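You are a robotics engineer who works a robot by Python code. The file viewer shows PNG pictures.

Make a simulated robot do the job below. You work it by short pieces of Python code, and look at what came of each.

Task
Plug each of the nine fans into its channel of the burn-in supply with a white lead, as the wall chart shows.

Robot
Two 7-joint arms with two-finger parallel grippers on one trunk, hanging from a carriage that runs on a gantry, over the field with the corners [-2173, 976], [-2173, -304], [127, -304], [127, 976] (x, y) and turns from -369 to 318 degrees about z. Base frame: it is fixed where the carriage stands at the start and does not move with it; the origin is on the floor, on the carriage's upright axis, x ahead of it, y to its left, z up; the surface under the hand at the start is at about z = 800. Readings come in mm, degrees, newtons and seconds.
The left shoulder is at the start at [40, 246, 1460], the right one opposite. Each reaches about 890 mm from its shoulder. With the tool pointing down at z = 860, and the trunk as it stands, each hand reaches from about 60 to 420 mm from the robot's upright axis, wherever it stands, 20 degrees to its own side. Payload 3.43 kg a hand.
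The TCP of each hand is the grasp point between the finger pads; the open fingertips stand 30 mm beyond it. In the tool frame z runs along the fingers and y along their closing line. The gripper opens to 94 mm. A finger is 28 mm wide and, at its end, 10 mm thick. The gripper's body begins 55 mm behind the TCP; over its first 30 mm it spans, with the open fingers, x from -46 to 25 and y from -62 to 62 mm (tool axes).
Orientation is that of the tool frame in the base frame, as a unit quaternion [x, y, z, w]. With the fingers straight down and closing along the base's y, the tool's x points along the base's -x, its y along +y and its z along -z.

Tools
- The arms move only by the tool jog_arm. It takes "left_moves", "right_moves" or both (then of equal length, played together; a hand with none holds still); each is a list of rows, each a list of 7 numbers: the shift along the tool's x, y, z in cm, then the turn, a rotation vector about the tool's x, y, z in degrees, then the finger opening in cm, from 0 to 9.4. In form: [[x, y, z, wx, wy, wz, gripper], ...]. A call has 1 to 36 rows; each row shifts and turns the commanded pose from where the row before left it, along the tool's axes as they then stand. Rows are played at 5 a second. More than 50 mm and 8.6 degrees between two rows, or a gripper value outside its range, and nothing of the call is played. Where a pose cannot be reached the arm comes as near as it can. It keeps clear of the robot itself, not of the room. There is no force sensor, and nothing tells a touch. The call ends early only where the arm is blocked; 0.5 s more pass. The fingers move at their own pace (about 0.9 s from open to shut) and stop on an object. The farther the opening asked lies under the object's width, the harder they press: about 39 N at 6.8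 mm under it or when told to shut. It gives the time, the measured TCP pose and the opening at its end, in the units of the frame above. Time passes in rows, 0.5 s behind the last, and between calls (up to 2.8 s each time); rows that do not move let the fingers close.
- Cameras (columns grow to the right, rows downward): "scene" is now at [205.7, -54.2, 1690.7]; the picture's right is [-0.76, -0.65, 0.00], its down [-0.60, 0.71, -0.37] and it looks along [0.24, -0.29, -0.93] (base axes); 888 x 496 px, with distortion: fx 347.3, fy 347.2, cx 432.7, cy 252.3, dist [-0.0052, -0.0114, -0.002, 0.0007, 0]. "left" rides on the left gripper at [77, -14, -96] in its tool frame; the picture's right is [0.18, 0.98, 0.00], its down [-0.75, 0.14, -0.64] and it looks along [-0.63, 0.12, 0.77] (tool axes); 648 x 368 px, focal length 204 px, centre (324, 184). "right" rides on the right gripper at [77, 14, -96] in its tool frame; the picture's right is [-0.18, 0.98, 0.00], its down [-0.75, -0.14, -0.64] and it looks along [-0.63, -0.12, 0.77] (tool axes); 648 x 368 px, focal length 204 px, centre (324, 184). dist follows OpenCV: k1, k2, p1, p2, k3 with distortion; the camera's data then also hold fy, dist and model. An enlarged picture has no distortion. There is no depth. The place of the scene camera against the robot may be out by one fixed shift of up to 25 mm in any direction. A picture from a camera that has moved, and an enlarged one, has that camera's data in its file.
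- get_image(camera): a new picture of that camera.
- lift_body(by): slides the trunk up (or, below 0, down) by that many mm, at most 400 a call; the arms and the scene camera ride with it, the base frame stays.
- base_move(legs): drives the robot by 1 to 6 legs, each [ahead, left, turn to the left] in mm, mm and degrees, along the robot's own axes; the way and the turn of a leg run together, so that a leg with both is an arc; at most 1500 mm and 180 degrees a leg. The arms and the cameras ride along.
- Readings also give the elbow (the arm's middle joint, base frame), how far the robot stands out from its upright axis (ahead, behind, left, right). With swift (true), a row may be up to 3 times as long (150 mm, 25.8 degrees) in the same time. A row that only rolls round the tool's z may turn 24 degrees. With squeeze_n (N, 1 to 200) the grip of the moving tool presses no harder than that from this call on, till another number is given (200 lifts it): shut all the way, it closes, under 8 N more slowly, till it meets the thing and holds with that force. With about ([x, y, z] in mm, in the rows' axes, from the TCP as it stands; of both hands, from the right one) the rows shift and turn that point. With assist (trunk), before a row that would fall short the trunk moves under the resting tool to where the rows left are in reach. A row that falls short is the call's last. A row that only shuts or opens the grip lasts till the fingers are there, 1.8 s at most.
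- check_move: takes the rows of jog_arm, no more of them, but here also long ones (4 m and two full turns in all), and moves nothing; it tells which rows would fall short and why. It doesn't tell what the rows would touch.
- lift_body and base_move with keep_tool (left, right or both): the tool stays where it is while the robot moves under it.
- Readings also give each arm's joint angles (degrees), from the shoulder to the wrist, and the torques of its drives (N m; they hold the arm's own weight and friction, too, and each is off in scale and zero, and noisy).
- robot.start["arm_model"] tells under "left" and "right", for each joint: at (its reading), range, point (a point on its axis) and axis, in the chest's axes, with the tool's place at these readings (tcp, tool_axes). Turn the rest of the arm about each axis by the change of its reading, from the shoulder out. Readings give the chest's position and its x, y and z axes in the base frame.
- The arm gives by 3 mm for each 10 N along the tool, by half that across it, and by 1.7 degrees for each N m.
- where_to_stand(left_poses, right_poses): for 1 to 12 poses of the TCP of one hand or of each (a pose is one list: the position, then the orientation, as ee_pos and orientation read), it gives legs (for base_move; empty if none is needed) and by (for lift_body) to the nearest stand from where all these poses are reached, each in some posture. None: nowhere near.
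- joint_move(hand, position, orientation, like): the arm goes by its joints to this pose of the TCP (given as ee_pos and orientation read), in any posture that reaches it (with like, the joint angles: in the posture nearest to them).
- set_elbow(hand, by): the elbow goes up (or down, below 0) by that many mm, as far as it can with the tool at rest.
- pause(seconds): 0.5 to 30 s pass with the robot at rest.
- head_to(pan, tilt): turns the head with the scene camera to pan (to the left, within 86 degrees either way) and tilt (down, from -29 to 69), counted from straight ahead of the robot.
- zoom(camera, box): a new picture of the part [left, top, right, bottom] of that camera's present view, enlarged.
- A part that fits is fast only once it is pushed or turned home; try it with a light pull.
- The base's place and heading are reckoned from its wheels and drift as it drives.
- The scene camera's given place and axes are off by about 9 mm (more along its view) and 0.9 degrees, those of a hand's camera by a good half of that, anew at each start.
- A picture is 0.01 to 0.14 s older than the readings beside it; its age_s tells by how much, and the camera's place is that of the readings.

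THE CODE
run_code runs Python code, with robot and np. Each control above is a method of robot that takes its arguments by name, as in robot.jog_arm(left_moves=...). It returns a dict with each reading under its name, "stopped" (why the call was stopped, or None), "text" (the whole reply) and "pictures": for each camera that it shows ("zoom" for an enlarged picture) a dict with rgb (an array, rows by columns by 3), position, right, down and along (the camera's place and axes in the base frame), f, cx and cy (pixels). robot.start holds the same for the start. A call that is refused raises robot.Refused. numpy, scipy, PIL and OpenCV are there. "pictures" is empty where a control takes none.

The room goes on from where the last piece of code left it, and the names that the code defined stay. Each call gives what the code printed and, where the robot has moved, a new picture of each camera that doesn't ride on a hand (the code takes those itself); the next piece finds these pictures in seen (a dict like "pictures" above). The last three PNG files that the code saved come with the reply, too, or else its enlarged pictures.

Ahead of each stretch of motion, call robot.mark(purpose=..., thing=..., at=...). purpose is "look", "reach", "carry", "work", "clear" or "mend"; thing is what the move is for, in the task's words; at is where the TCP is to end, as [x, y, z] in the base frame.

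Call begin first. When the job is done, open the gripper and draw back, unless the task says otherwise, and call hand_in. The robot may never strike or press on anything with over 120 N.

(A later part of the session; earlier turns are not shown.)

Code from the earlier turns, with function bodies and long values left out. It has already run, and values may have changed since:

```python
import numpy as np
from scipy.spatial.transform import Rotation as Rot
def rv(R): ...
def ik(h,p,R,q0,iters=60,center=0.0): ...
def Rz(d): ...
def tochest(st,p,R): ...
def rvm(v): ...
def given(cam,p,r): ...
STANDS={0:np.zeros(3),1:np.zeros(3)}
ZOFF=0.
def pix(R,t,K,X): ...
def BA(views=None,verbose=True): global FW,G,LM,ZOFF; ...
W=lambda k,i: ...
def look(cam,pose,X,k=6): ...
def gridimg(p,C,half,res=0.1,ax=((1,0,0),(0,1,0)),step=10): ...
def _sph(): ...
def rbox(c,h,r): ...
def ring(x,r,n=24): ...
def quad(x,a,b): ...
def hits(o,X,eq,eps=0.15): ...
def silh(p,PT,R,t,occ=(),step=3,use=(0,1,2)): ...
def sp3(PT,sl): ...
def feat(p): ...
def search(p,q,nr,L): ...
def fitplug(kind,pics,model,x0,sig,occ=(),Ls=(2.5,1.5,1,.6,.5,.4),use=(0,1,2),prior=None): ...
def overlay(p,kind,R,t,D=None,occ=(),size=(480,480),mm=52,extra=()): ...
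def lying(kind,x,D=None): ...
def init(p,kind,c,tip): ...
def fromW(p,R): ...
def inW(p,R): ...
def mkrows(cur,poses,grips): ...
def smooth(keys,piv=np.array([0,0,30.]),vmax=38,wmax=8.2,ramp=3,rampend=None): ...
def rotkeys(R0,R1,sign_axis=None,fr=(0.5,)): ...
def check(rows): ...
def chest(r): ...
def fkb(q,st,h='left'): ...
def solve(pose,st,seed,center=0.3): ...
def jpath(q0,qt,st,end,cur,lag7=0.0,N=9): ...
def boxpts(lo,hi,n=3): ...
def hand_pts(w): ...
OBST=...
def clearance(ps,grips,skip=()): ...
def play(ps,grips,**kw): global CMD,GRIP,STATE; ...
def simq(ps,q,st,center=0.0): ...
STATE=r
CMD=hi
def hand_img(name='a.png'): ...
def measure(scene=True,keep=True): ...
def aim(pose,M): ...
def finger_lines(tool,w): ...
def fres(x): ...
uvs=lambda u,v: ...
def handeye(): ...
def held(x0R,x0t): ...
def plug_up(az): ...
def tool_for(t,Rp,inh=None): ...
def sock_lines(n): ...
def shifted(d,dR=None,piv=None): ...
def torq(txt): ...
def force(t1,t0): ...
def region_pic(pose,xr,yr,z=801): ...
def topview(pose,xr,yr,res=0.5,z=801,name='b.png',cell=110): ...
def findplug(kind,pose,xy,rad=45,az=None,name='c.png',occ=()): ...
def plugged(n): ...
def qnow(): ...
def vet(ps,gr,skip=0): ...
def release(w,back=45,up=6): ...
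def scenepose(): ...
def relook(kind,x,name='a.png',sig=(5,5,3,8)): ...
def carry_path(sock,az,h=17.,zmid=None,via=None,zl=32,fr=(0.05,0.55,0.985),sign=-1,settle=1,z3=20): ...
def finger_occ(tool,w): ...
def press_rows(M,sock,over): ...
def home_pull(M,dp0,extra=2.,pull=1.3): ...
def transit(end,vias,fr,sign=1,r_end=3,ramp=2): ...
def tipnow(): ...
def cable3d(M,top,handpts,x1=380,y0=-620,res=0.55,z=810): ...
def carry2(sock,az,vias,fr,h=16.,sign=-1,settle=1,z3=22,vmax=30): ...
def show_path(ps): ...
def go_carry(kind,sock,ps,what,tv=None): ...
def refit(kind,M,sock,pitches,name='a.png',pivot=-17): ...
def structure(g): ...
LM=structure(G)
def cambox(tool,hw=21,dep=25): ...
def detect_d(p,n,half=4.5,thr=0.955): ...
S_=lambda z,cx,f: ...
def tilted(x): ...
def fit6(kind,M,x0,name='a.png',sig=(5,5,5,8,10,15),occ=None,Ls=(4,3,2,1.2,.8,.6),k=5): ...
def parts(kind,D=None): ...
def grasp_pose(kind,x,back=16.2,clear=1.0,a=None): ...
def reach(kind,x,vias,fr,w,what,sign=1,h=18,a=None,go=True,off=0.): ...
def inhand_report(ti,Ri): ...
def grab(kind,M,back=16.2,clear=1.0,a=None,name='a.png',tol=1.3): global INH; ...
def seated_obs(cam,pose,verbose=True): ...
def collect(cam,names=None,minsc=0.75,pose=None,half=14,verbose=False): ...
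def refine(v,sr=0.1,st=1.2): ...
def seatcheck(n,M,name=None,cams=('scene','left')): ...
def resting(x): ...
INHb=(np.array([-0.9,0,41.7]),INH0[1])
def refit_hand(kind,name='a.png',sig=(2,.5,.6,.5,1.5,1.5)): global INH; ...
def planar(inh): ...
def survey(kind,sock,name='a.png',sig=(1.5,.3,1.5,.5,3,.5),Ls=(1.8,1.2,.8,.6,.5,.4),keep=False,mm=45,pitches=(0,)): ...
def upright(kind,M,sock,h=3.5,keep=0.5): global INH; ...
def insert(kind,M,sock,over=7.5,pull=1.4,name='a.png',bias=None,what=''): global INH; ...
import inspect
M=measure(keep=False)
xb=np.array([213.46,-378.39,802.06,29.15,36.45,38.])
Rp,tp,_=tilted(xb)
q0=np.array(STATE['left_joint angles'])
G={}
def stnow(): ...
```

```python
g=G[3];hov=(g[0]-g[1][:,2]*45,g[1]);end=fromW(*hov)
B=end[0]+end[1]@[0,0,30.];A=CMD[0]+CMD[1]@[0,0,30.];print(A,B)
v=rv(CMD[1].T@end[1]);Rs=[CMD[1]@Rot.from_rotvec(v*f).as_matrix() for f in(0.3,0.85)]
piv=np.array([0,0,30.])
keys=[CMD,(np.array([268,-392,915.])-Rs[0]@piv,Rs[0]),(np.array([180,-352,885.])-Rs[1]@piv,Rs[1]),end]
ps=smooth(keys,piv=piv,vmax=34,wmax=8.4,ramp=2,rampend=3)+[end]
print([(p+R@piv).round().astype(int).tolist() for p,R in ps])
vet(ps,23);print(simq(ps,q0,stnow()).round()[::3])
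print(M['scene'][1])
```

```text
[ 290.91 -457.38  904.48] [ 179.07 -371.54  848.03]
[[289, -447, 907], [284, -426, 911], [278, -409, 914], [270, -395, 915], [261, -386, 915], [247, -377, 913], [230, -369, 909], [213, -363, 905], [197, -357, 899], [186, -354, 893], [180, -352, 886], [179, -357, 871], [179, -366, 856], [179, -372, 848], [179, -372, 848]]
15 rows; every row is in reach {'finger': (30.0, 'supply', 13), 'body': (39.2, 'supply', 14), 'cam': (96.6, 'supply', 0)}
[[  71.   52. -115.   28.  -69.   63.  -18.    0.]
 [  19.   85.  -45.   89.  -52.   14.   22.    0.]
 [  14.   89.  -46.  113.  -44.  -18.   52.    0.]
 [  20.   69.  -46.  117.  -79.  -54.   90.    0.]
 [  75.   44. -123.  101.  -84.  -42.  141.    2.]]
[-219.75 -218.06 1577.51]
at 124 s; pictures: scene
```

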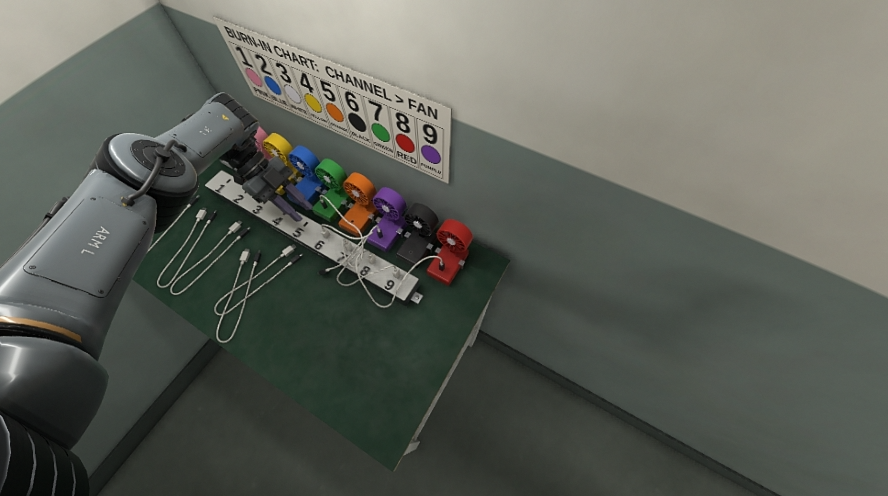

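```python
robot.mark(purpose='reach',thing='the barrel plug of the lead in channel 6',at=fromW(*g)[0].tolist())
play(ps,23)
M=measure(keep=False)
x6=fit6('b',M,xb,sig=(4,4,3,6,6,8));hand_img('b.png');print(x6-xb)
```

```text
t 128.1 stopped None err [-0.15 -1.77  0.4 ] [-0.05  0.05  0.28] grip 22.7 q [76.2, 39.6, -126.6, 97.5, -83.7, -39.0, 144.2] elbow [186.9, -300.7, 1272.2] chest z 1358.7
landmarks (24, 1.02) (6, 0.37) tool - commanded [-1.24 -1.63 -0.06] [0.15 0.01 0.24]
fit6 [ 213.48 -378.01  802.38   30.14   36.04   41.34] [0.81 0.57 0.98 1.48 0.76 2.02] [(6, 0.17), (184, 0.77)]
[ 0.02  0.38  0.32  0.99 -0.41  3.34]
at 128 s; pictures: scene, a.png, b.png
```

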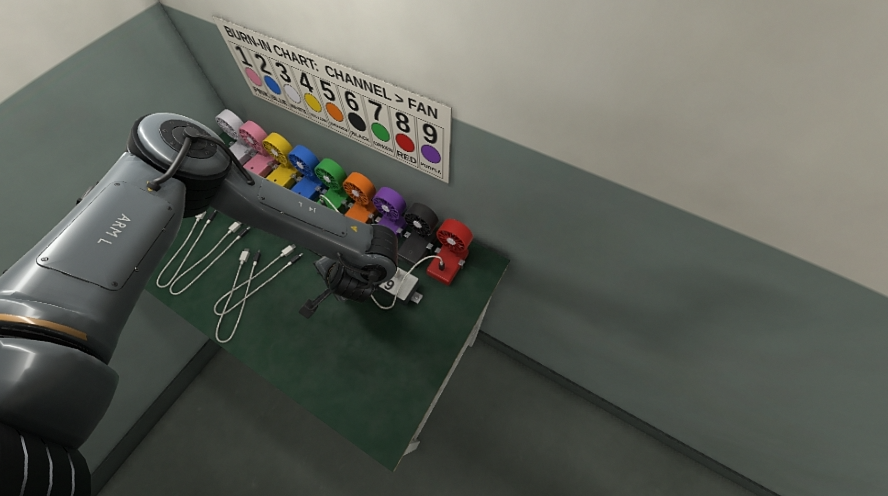

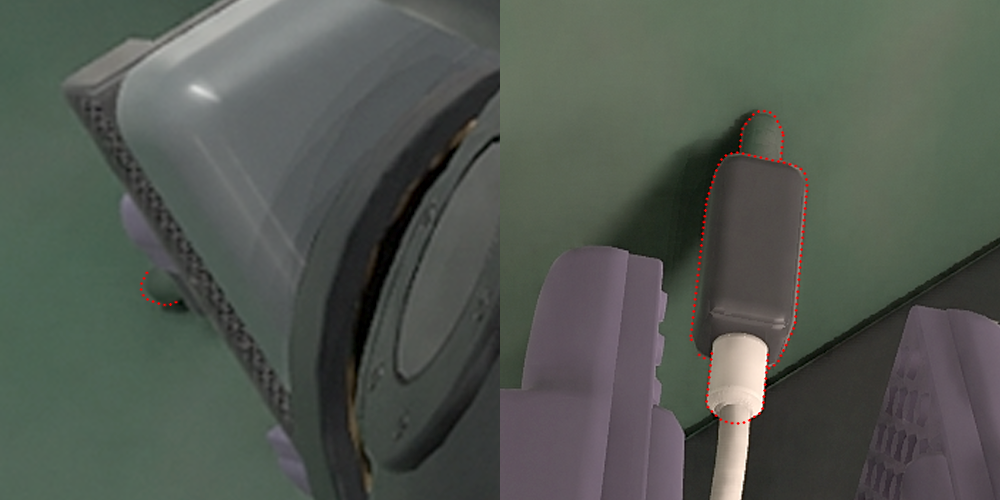

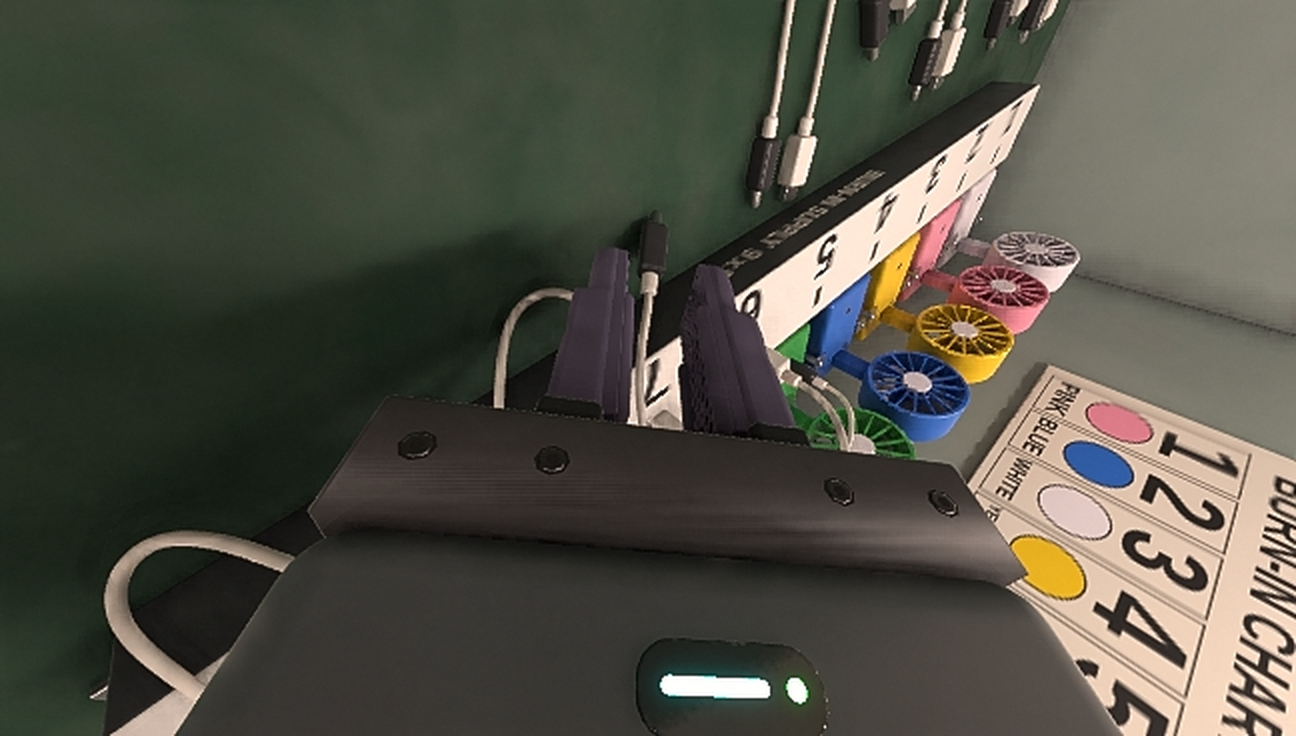

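```python
xm=(xb+x6)/2;xm[5]=39.5;Rp,tp,_=tilted(xm);g=tool_for(tp,Rp@rvm([270,0,0]),INHb);tg=aim(g,M)
ps=smooth([CMD,tg],vmax=20,ramp=1,rampend=2)
print(len(ps),clearance([fromW(*g)],[19.5]))
play(ps,19.5)
M=measure(keep=False)
x7=fit6('b',M,xm,sig=(2,2,2,4,4,6),Ls=(3,2,1.2,.8,.6));hand_img('b.png');print(x7-xm)
Rp,tp,_=tilted(x7);p,R=M['tool'];inh=(R.T@(tp-p),R.T@Rp@rvm([270,0,0]));print(inh);inhand_report(*inh)
```

```text
3 {'finger': (2.2, 'table', 0), 'body': (17.9, 'supply', 0), 'cam': (86.4, 'table', 0)}
t 129.2 stopped None err [-0.69 -0.41  1.41] [-0.24 -0.07  0.52] grip 19.5 q [73.1, 41.5, -127.8, 91.2, -74.6, -40.5, 134.0] elbow [201.1, -290.1, 1259.6] chest z 1358.7
landmarks (16, 0.57) (8, 0.48) tool - commanded [-2.14 -0.4  -0.4 ] [-0.16 -0.05  0.36]
fit6 [ 213.53 -378.33  802.17   31.12   36.38   40.79] [0.52 0.5  0.64 1.67 0.79 2.21] [(157, 0.81)]
[ 0.06 -0.13 -0.05  1.47  0.14  1.29]
(array([-1.76,  1.22, 42.2 ]), array([[ 0.51,  0.  ,  0.86],
       [-0.01, -1.  ,  0.01],
       [ 0.86, -0.02, -0.51]]))
finger corner in plug axes (along, across, up) [-16.49   1.41  -3.81] pitch 31.0
at 129 s; pictures: scene, a.png, b.png
```

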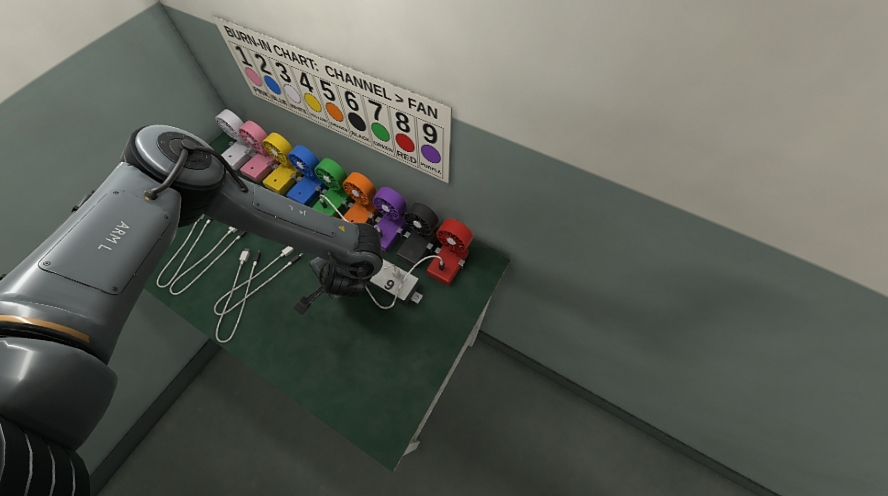

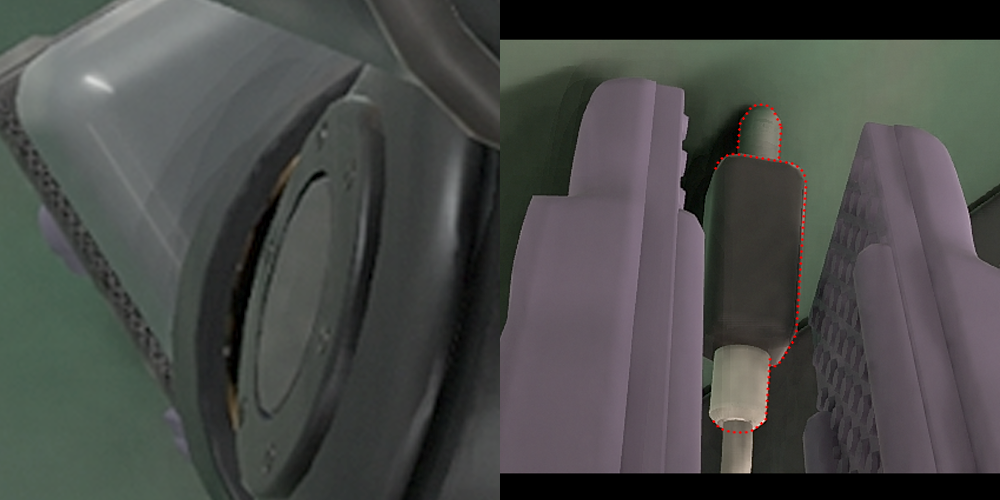

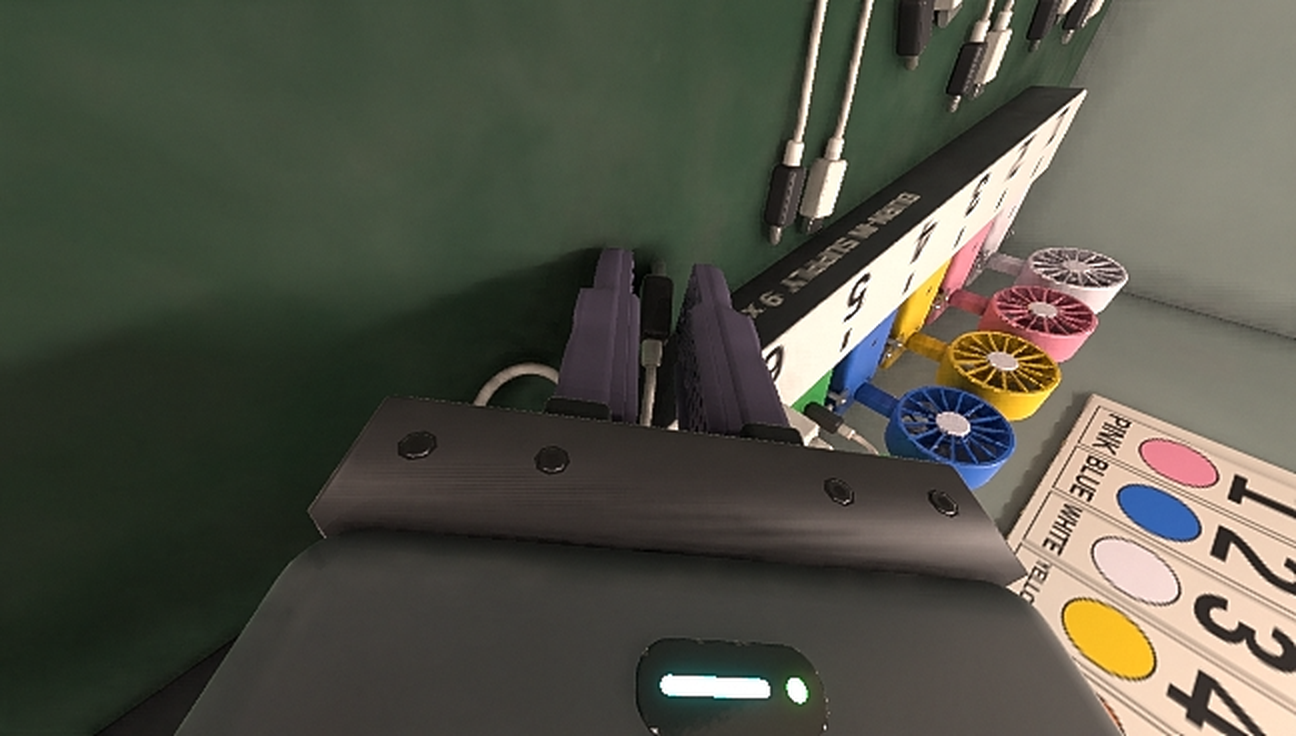

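```python
tg=shifted(R[:,1]*1.2+R[:,0]*-0.5)
play([tg,tg],[19.5,0])
INH=planar((inh[0]+[0.5,0,0],inh[1]));refit_hand('b');INH=planar(INH);print(INH)
for az in(-85,):
    ps=carry2('f8',az,[lambda A,B:A+[-14,4,45],[150,-405,940],[70,-490,955]],(0.05,0.35,0.85),h=16,sign=-1,z3=40)
    show_path(ps);vet(ps,0,skip=2);print(simq(ps,np.array(STATE['left_joint angles']),stnow()).round()[::3])
print(np.degrees(rv(CMD[1].T@ps[-1][1])))
```

```text
t 130.1 stopped None err [-0.79  0.15  0.53] [0.19 0.21 0.43] grip 10.8 q [73.3, 41.7, -127.7, 91.0, -74.3, -40.0, 133.2] elbow [198.8, -289.0, 1261.1] chest z 1358.7
landmarks (21, 0.85) None tool - commanded [-1.7  -0.9  -0.96] [0.41 0.18 0.36]
in hand [-0.24 -0.18  0.05 -0.02 -0.41 -0.79] [(70, 0.76)] [-1.34  0.18 41.97]
finger corner in plug axes (along, across, up) [-16.56  -0.05  -4.15] pitch 31.4
(array([-1.34,  0.  , 41.97]), array([[ 0.52,  0.  ,  0.85],
       [ 0.  , -1.  ,  0.  ],
       [ 0.85,  0.  , -0.52]]))
[[214, -375, 819], [204, -373, 847], [194, -376, 874], [182, -383, 900], [167, -392, 924], [147, -407, 941], [124, -428, 947], [101, -452, 952], [79, -477, 954], [64, -500, 950], [56, -514, 925], [51, -523, 897], [48, -529, 869], [47, -531, 849], [47, -531, 840], [47, -531, 840]]
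16 rows; every row is in reach {'finger': (17.0, 'plug_c9', 13), 'body': (26.1, 'plug_c8', 13), 'cam': (43.8, 'plug_c9', 12)}
[[  75.   43. -128.   95.  -76.  -41.  135.    0.]
 [  85.   52. -123.  112.  -83.  -39.  143.    0.]
 [  90.   58. -116.  118.  -77.  -36.  145.    0.]
 [  87.   59. -112.  115.  -56.  -37.  141.    0.]
 [  77.   54. -115.  103.  -33.  -38.  130.    0.]
 [  74.   52. -116.   99.  -27.  -38.  128.    0.]]
[ 32.27 -29.67 -35.34]
at 130 s; pictures: scene, a.png
```

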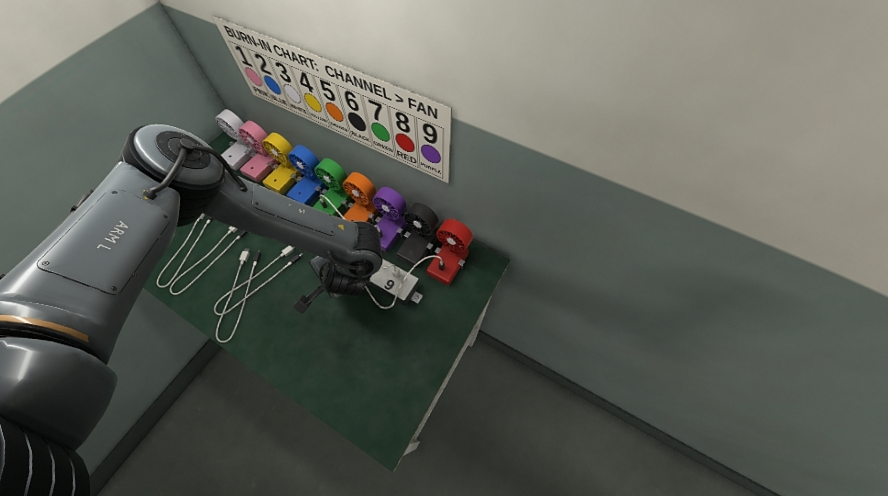

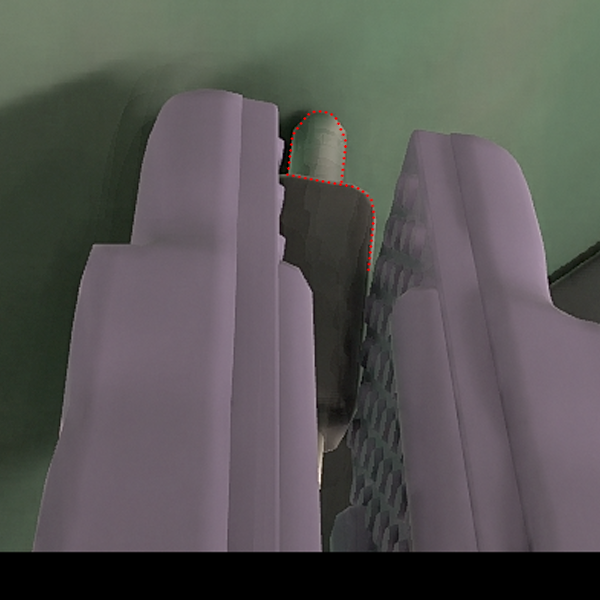

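```python
ps=carry2('f8',-90,[lambda A,B:A+[-14,4,45],[145,-400,938],[66,-488,950]],(0.05,0.35,0.85),h=16,sign=-1,z3=40)
if vet(ps,0,skip=2): M=go_carry('b','f8',ps,'the barrel plug of channel 6 to the black fan')
```

```text
16 rows; every row is in reach {'finger': (17.0, 'plug_c9', 13), 'body': (26.1, 'plug_c8', 13), 'cam': (44.8, 'plug_c9', 13)}
t 133.5 stopped None err [-0.47 -1.81  1.71] [ 0.29 -0.06  0.1 ] grip 10.8 q [74.3, 52.8, -117.8, 98.5, -24.2, -34.2, 122.0] elbow [246.0, -250.1, 1286.8] chest z 1362.1
seated c9 [-0.98  1.45  1.1 ] [(183, 0.9)]
seated c8 [-0.96  1.99  1.05] [(236, 0.54)]
seated c7 [-0.61  2.3  -0.78] [(258, 0.42)]
seated f7 [-0.61  2.31  0.44] [(171, 0.46)]
seated f9 [-1.86  1.22  0.29] [(183, 0.42)]
landmarks (2, 0.28) (7, 0.67) tool - commanded [-0.61 -1.39 -0.68] [ 0.35 -0.09  0.04]
fit [ 0.29  0.04  0.93 -0.03  0.09 -0.04] [0.79 0.13 0.58 0.5  0.89 0.41] [(68, 0.26), (14, 0.64)]
tip - socket [-0.55 -0.22  5.34] face - socket [-0.57 -0.26 14.89] axis [  0.13   0.26 -57.3 ] width dir [-57.3   -0.07  -0.13]
at 134 s; pictures: scene, a.png, b.png, c.png
```

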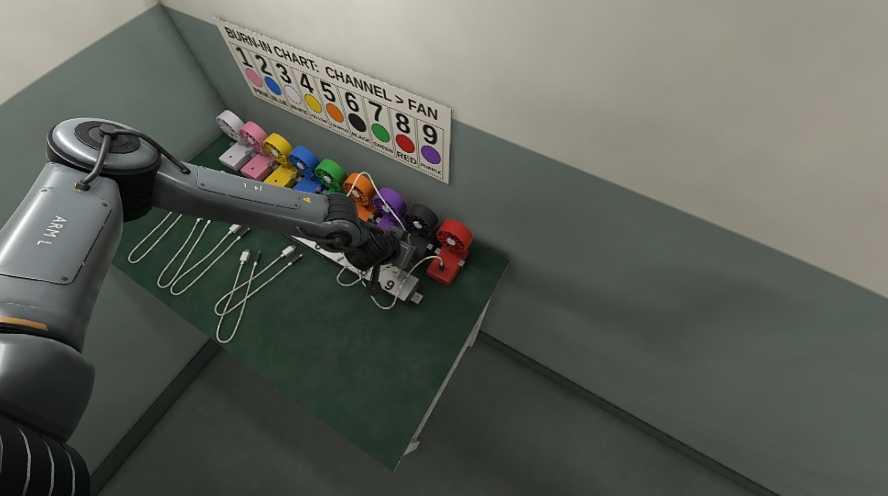

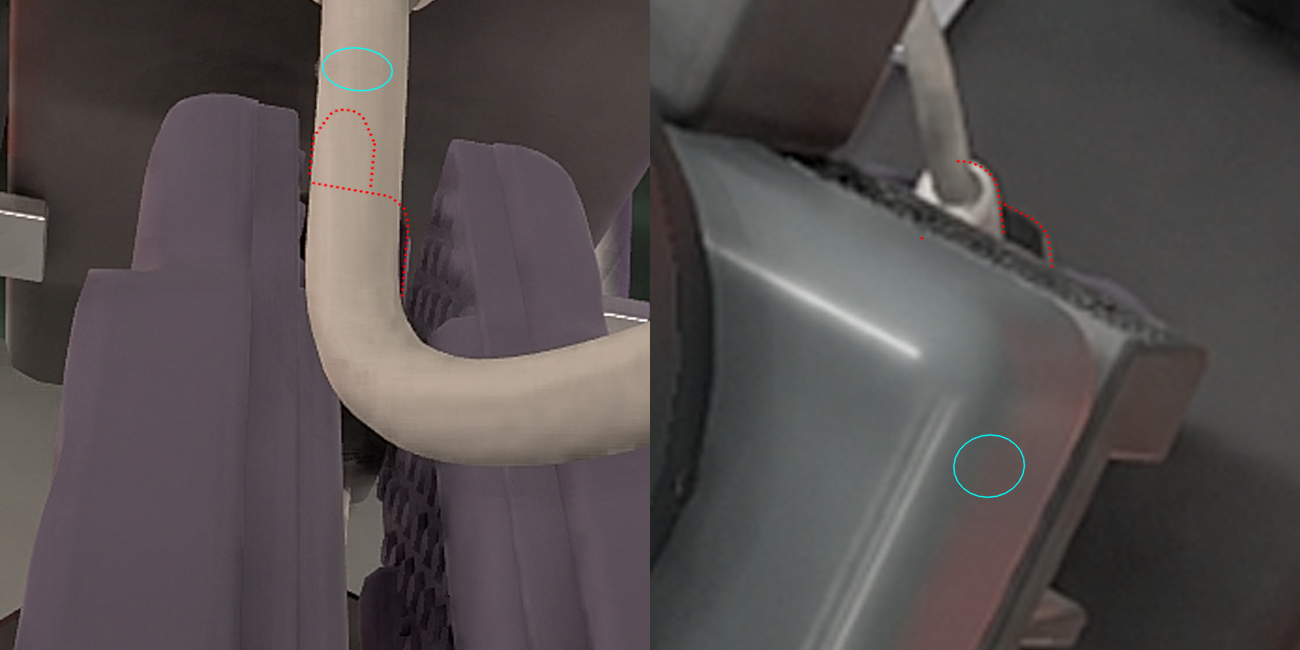

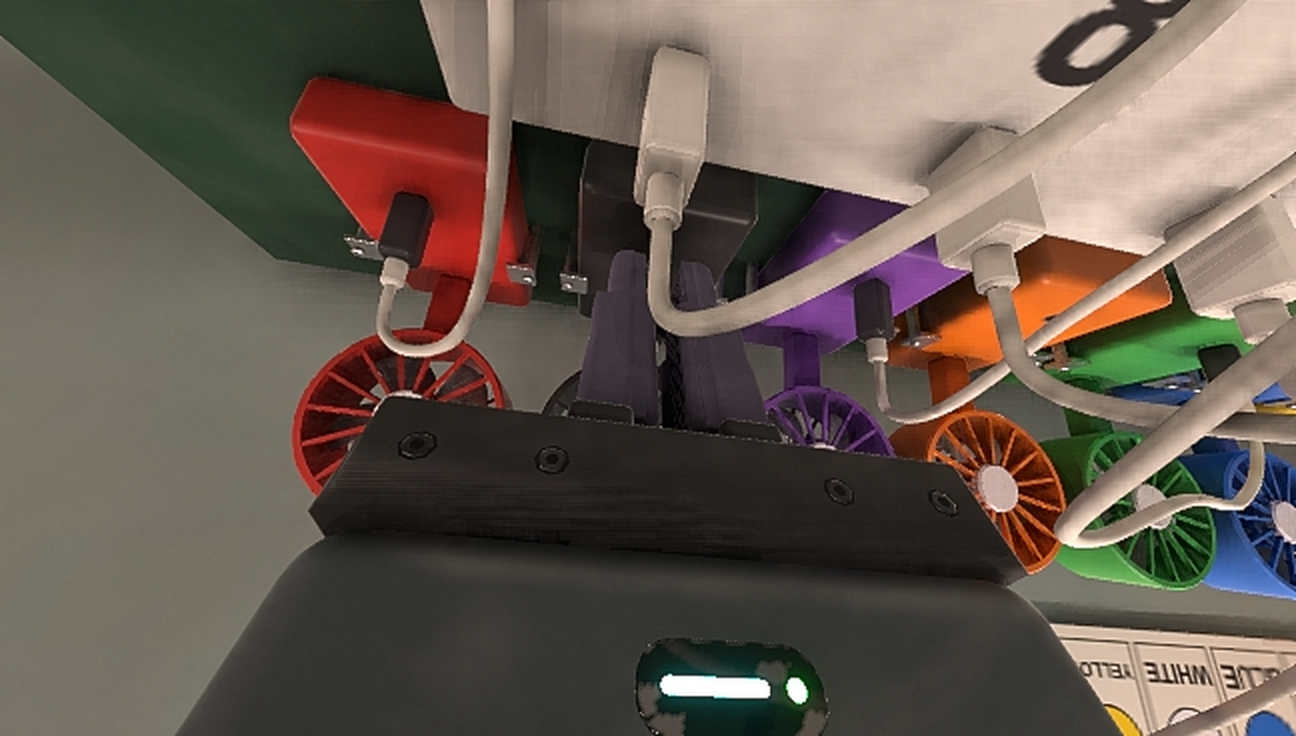

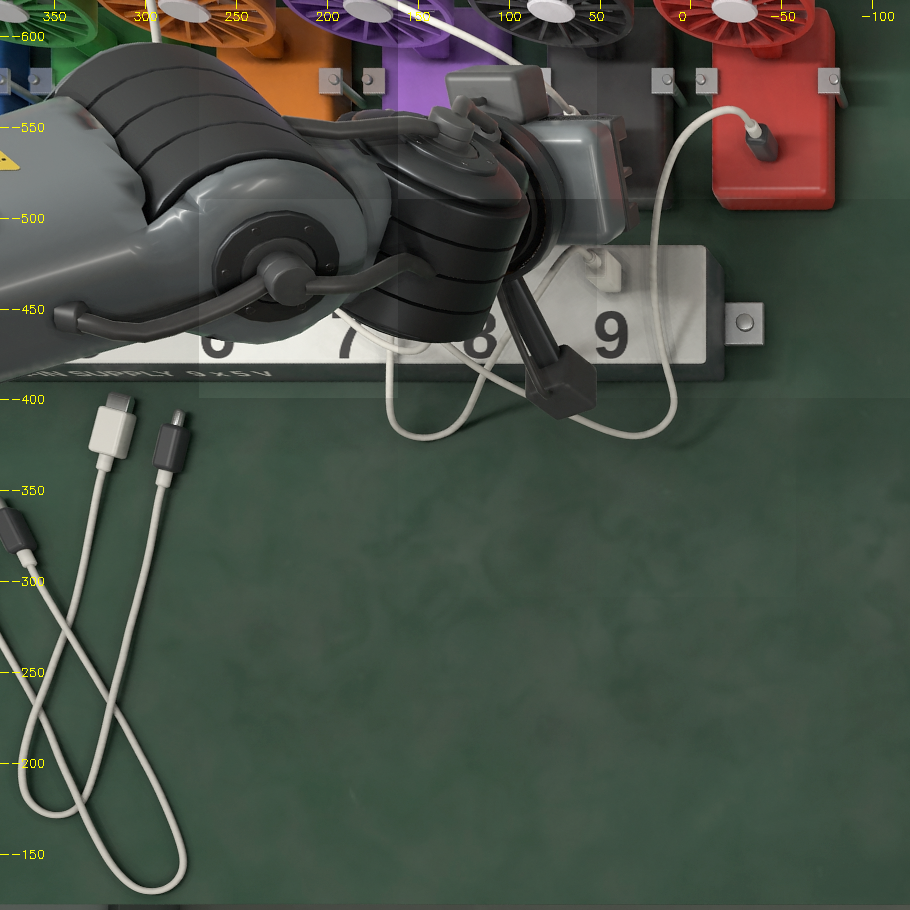

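```python
piv=INH[0]+INH[1][:,0]*9.55;d=np.array([0.55,0.7,-2.3])
ps=[shifted(d*f,Rz(5*f),piv) for f in(0.6,1,1)]
play(ps,0);M=survey('b','f8',sig=(1.5,.3,1.5,.5,2,.5));hand_img('b.png')
```

```text
t 134.8 stopped None err [ 0.89 -1.02 -0.29] [ 0.17 -0.1  -0.  ] grip 10.8 q [72.9, 51.7, -116.1, 98.3, -26.6, -37.6, 127.4] elbow [242.9, -252.1, 1282.5] chest z 1362.1
landmarks (4, 0.33) (6, 0.56) tool - commanded [-0.01 -1.03 -1.81] [ 0.16  0.02 -0.17]
fit [-0.5  -0.    0.69 -0.02  0.11 -0.03] [0.47 0.14 0.68 0.5  0.88 0.43] [(65, 0.58), (11, 0.36)]
tip - socket [0.41 0.44 2.79] face - socket [ 0.41  0.43 12.34] axis [  0.02   0.05 -57.3 ] width dir [-57.09  -4.84  -0.03]
at 135 s; pictures: scene, a.png, b.png
```

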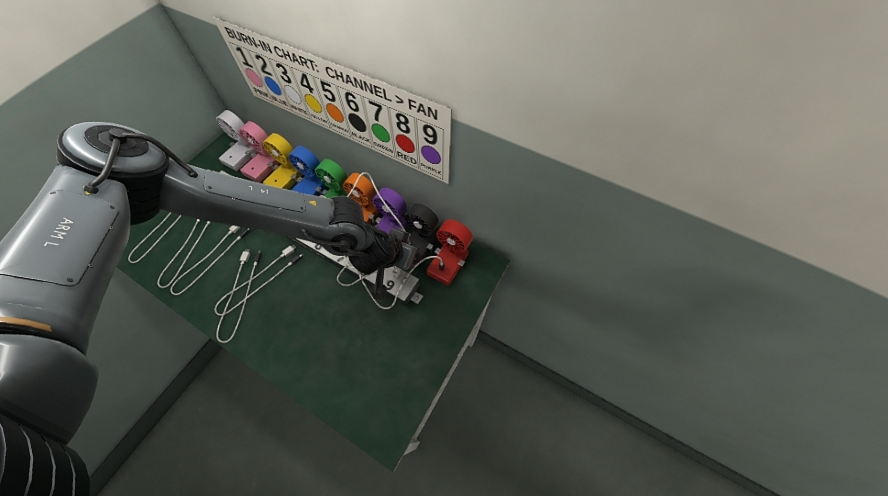

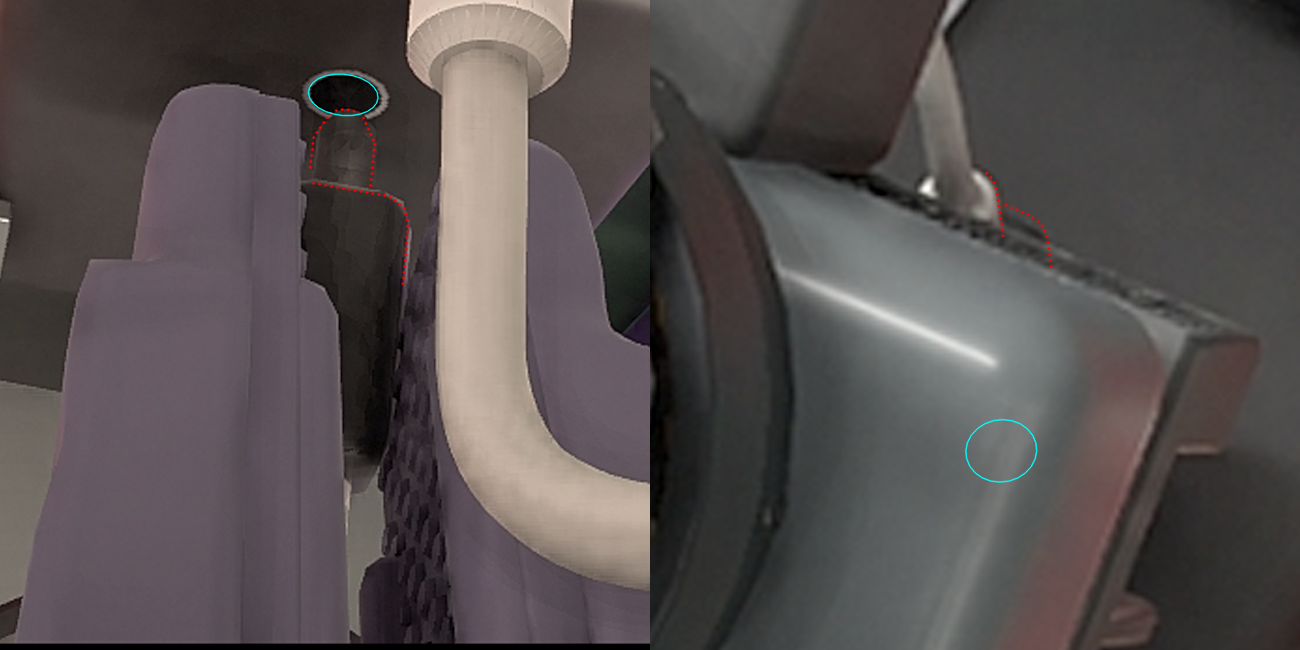

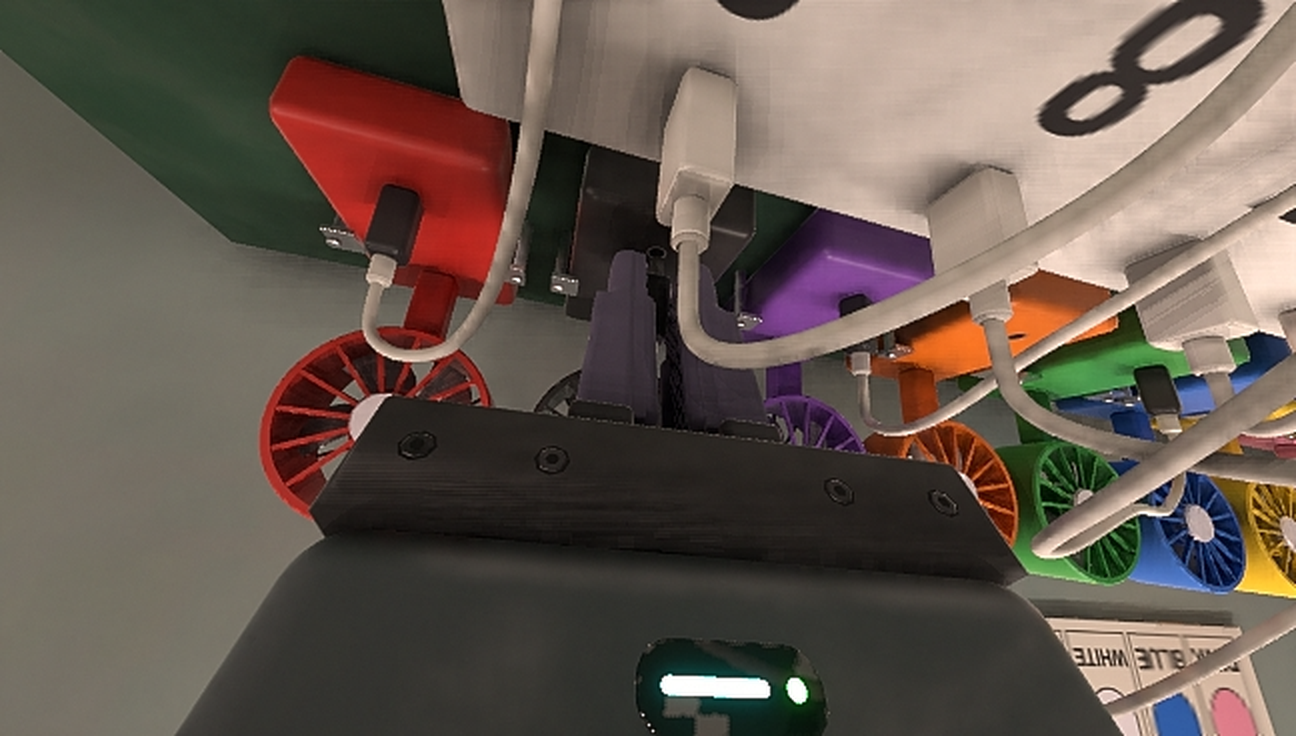

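```python
M=insert('b',M,'f8',over=7,bias=np.array([0.25,0.55,0.3]),what='barrel plug into the black fan')
```

```text
t 136.9 stopped None err [-0.65 -0.83 -0.95] [ 0.24  0.13 -0.07] grip 10.8 q [72.1, 50.7, -117.2, 96.5, -24.4, -36.9, 126.8] elbow [236.1, -254.7, 1275.4] chest z 1362.6
force [1.04 2.01 4.18]
landmarks (5, 0.22) (6, 0.53) tool - commanded [-0.08 -1.41 -2.86] [ 0.17  0.19 -0.17]
fit [ 0.2   0.32 -0.02  0.03  0.59  0.06] [0.44 0.18 0.62 0.5  1.2  0.48] [(40, 0.25), (11, 0.45)]
tip - socket [-0.27 -0.05 -9.08] face - socket [-0.24  0.04  0.47] axis [ -0.16  -0.53 -57.3 ] width dir [-57.1   -4.81   0.2 ]
give [-0.07 -0.38 -1.05]
at 137 s; pictures: scene, a.png
```

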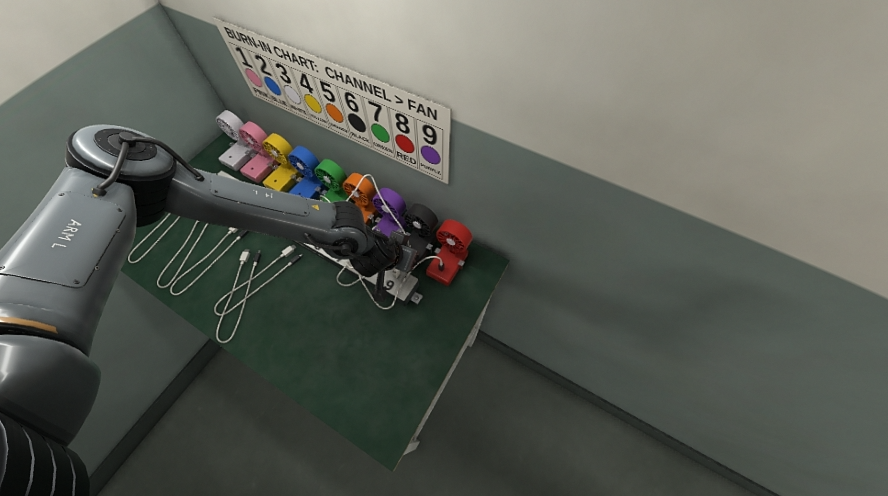

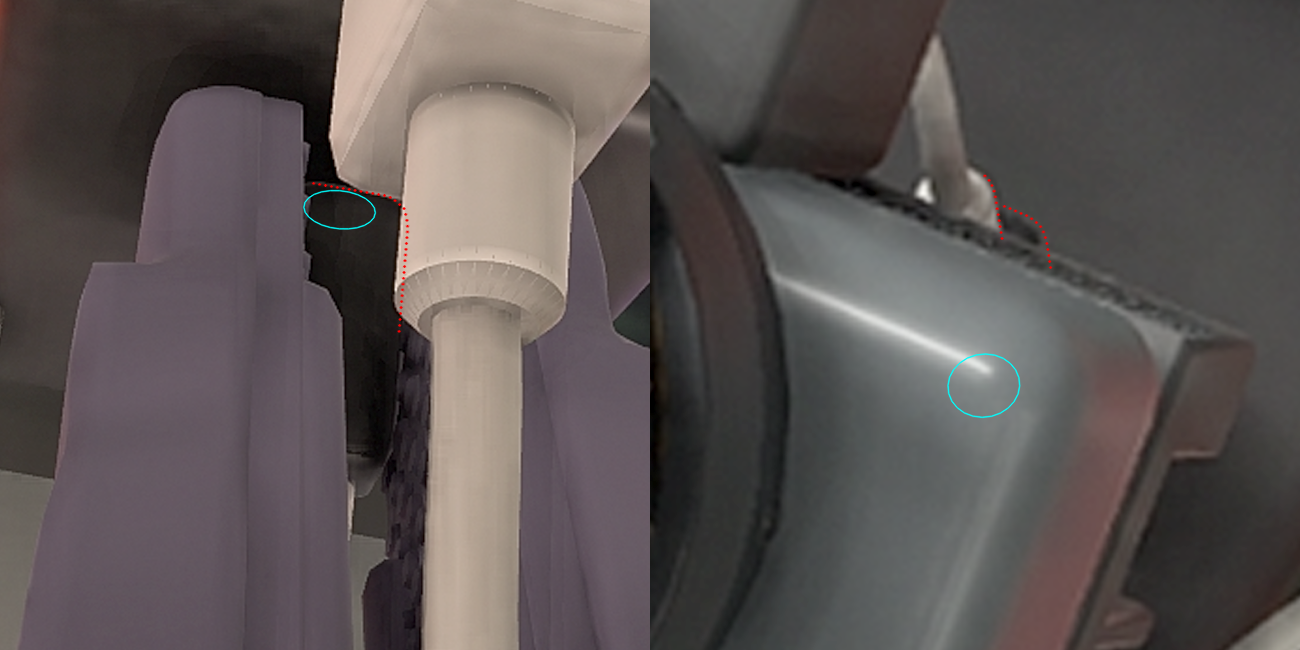

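```python
release(24,back=85,up=12);plugged('f8')
M=measure(keep=False)
seatcheck('f8',M,'a.png');hand_img('b.png');topview(M['scene'],(100,790),(-620,-100),0.65,name='c.png',z=805)
print(CMD[0]+CMD[1]@[0,0,30.])
```

```text
t 138.6 stopped None err [-1.4   1.79 -0.43] [0.14 0.16 0.34] grip 23.9 q [81.0, 60.2, -115.2, 116.0, -39.3, -42.9, 136.5] elbow [272.7, -223.7, 1315.9] chest z 1359.3
landmarks (10, 1.73) (5, 0.25) tool - commanded [-1.53  0.54 -1.43] [0.27 0.19 0.28]
seat f8 [-0.06  0.16  0.2   0.29 -0.25 -2.73] sd z 0.24 [(50, 0.56), (136, 0.79)]
[  42.56 -479.05  920.81]
at 139 s; pictures: scene, a.png, b.png, c.png
```

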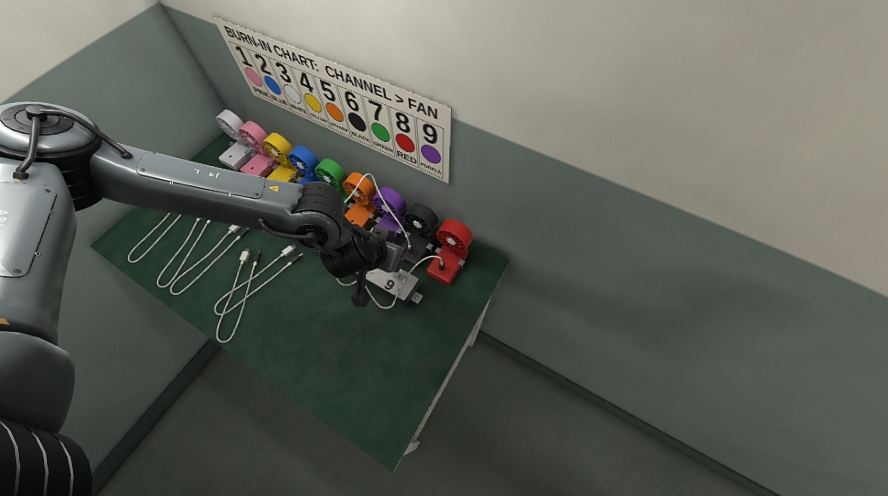

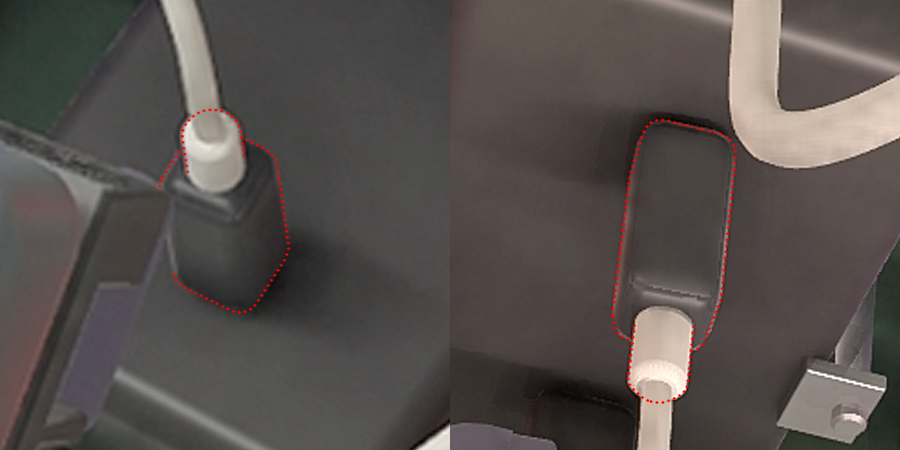

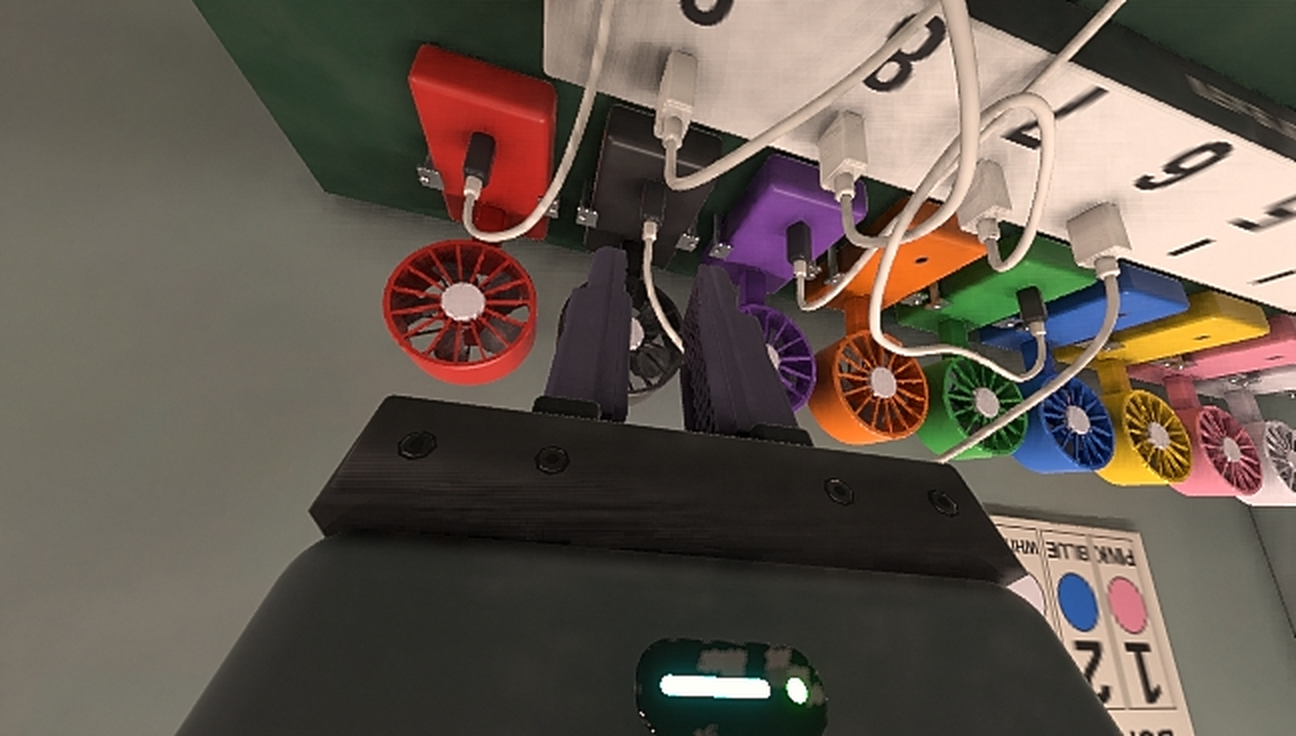

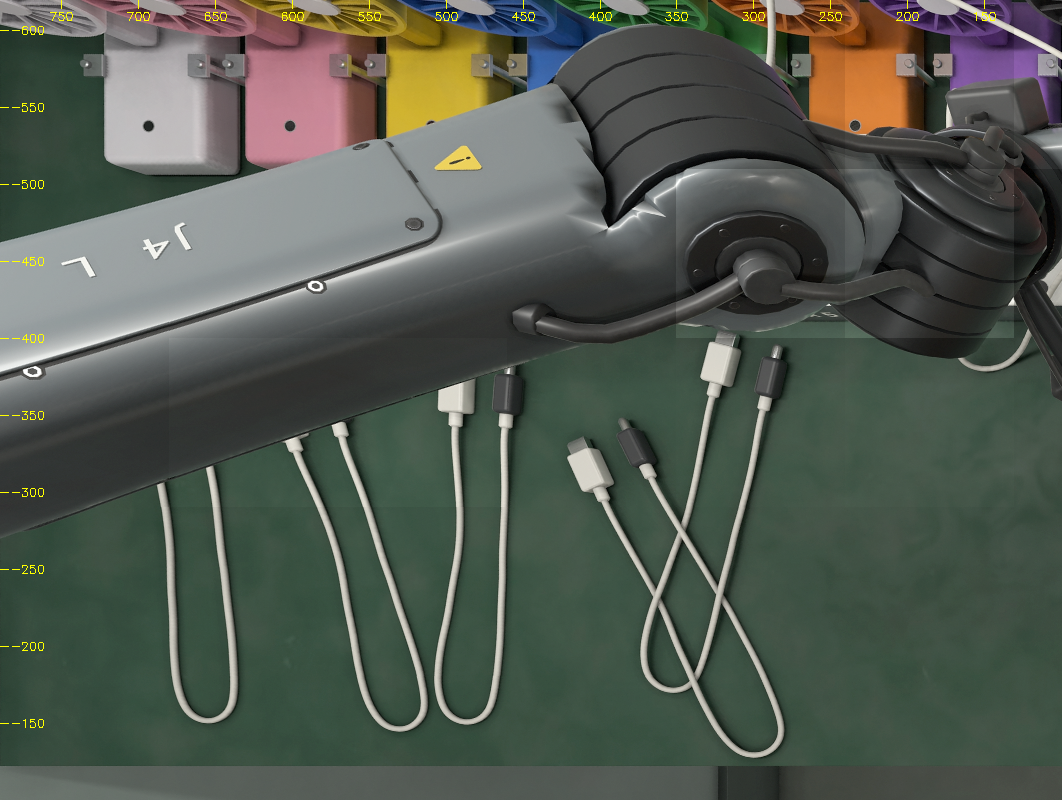

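```python
print(OBST['wallX'],OBST['wallY'],OBST['table'])
am=robot.start['arm_model']['left'];print([j['range'] for j in am['joints']] if 'joints' in am else am)
print(STATE['text'][:1500])
print(STANDS,ZOFF)
```

```text
([800, -900, 0], [1000, 2000, 3000]) ([-2000, -900, 0], [2000, -645, 3000]) ([-180, -660, 700], [810, -100, 794.8])
{'at': [28.48, -12.1, -47.61, 83.21, 32.85, -114.84, 17.01], 'range': [[-66.0, 170.0], [-23.0, 147.0], [-147.0, 147.0], [2.0, 144.0], [-84.0, 84.0], [-115.0, 115.0], [-172.0, 172.0]], 'point': [[40.0, 173.2, 0.0], [40.0, 246.2, 0.0], [87.4, 224.9, -87.3], [214.2, 152.6, -276.8], [388.2, -61.3, -205.4], [456.0, -82.0, -172.5], [456.0, -82.0, -227.5]], 'axis': [[0.0, -1.0, 0.0], [0.879, 0.0, 0.4769], [-0.4663, 0.2097, 0.8594], [-0.7166, -0.6592, -0.2279], [-0.4017, 0.1228, 0.9075], [-0.2926, -0.9562, -0.0001], [-0.0001, -0.0001, 1.0]], 'slides': [False, False, False, False, False, False, False], 'tcp': [456.0, -82.0, -362.5], 'tool_axes': [[-1.0, 0.0, -0.0001], [0.0, 1.0, 0.0001], [0.0001, 0.0001, -1.0]]}
time: 138.6
left_ee_pos: [39.8, -461.7, 946.0]
left_orientation: [0.648, 0.712, -0.182, 0.198]
left_grip_width: 23.9
left_joint angles: [81.0, 60.2, -115.2, 116.0, -39.3, -42.9, 136.5]
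left_joint torques: [17.19, 2.02, 10.18, 3.52, 0.89, -0.05, 0.25]
left_elbow: [272.7, -223.7, 1315.9]
right_ee_pos: [-731.8, -326.1, 1049.7]
right_orientation: [0.711, 0.704, 0.001, -0.001]
right_grip_width: 94.2
right_joint angles: [-20.9, 98.0, 6.8, 117.0, -73.9, 0.3, 119.1]
right_joint torques: [10.0, 13.86, 8.06, -0.7, -0.31, -0.12, 0.09]
right_elbow: [-833.2, -70.1, 1395.0]
left joints allow a turn about the tool's z of: [320.0, -40.0]
trunk travel left (down, up): [-513.0, 268.0]
robot x, y, heading: [-253.2, 11.5, -90.6]
stands out: [499.0, 94.0, 605.0, 655.0]
chest position: [-250.5, 9.5, 1359.3]
chest axes: [[-0.0091, -1.0, 0.0001], [1.0, -0.0091, -0.0001], [0.0001, 0.0001, 1.0]]
head pan, tilt: [29.9, 62.0]
{0: array([-3.09, -2.39,  0.01]), 1: array([-1.66, -0.67, -0.  ])} -2.6402658016062044
at 139 s; pictures: none, as the robot has not moved
```

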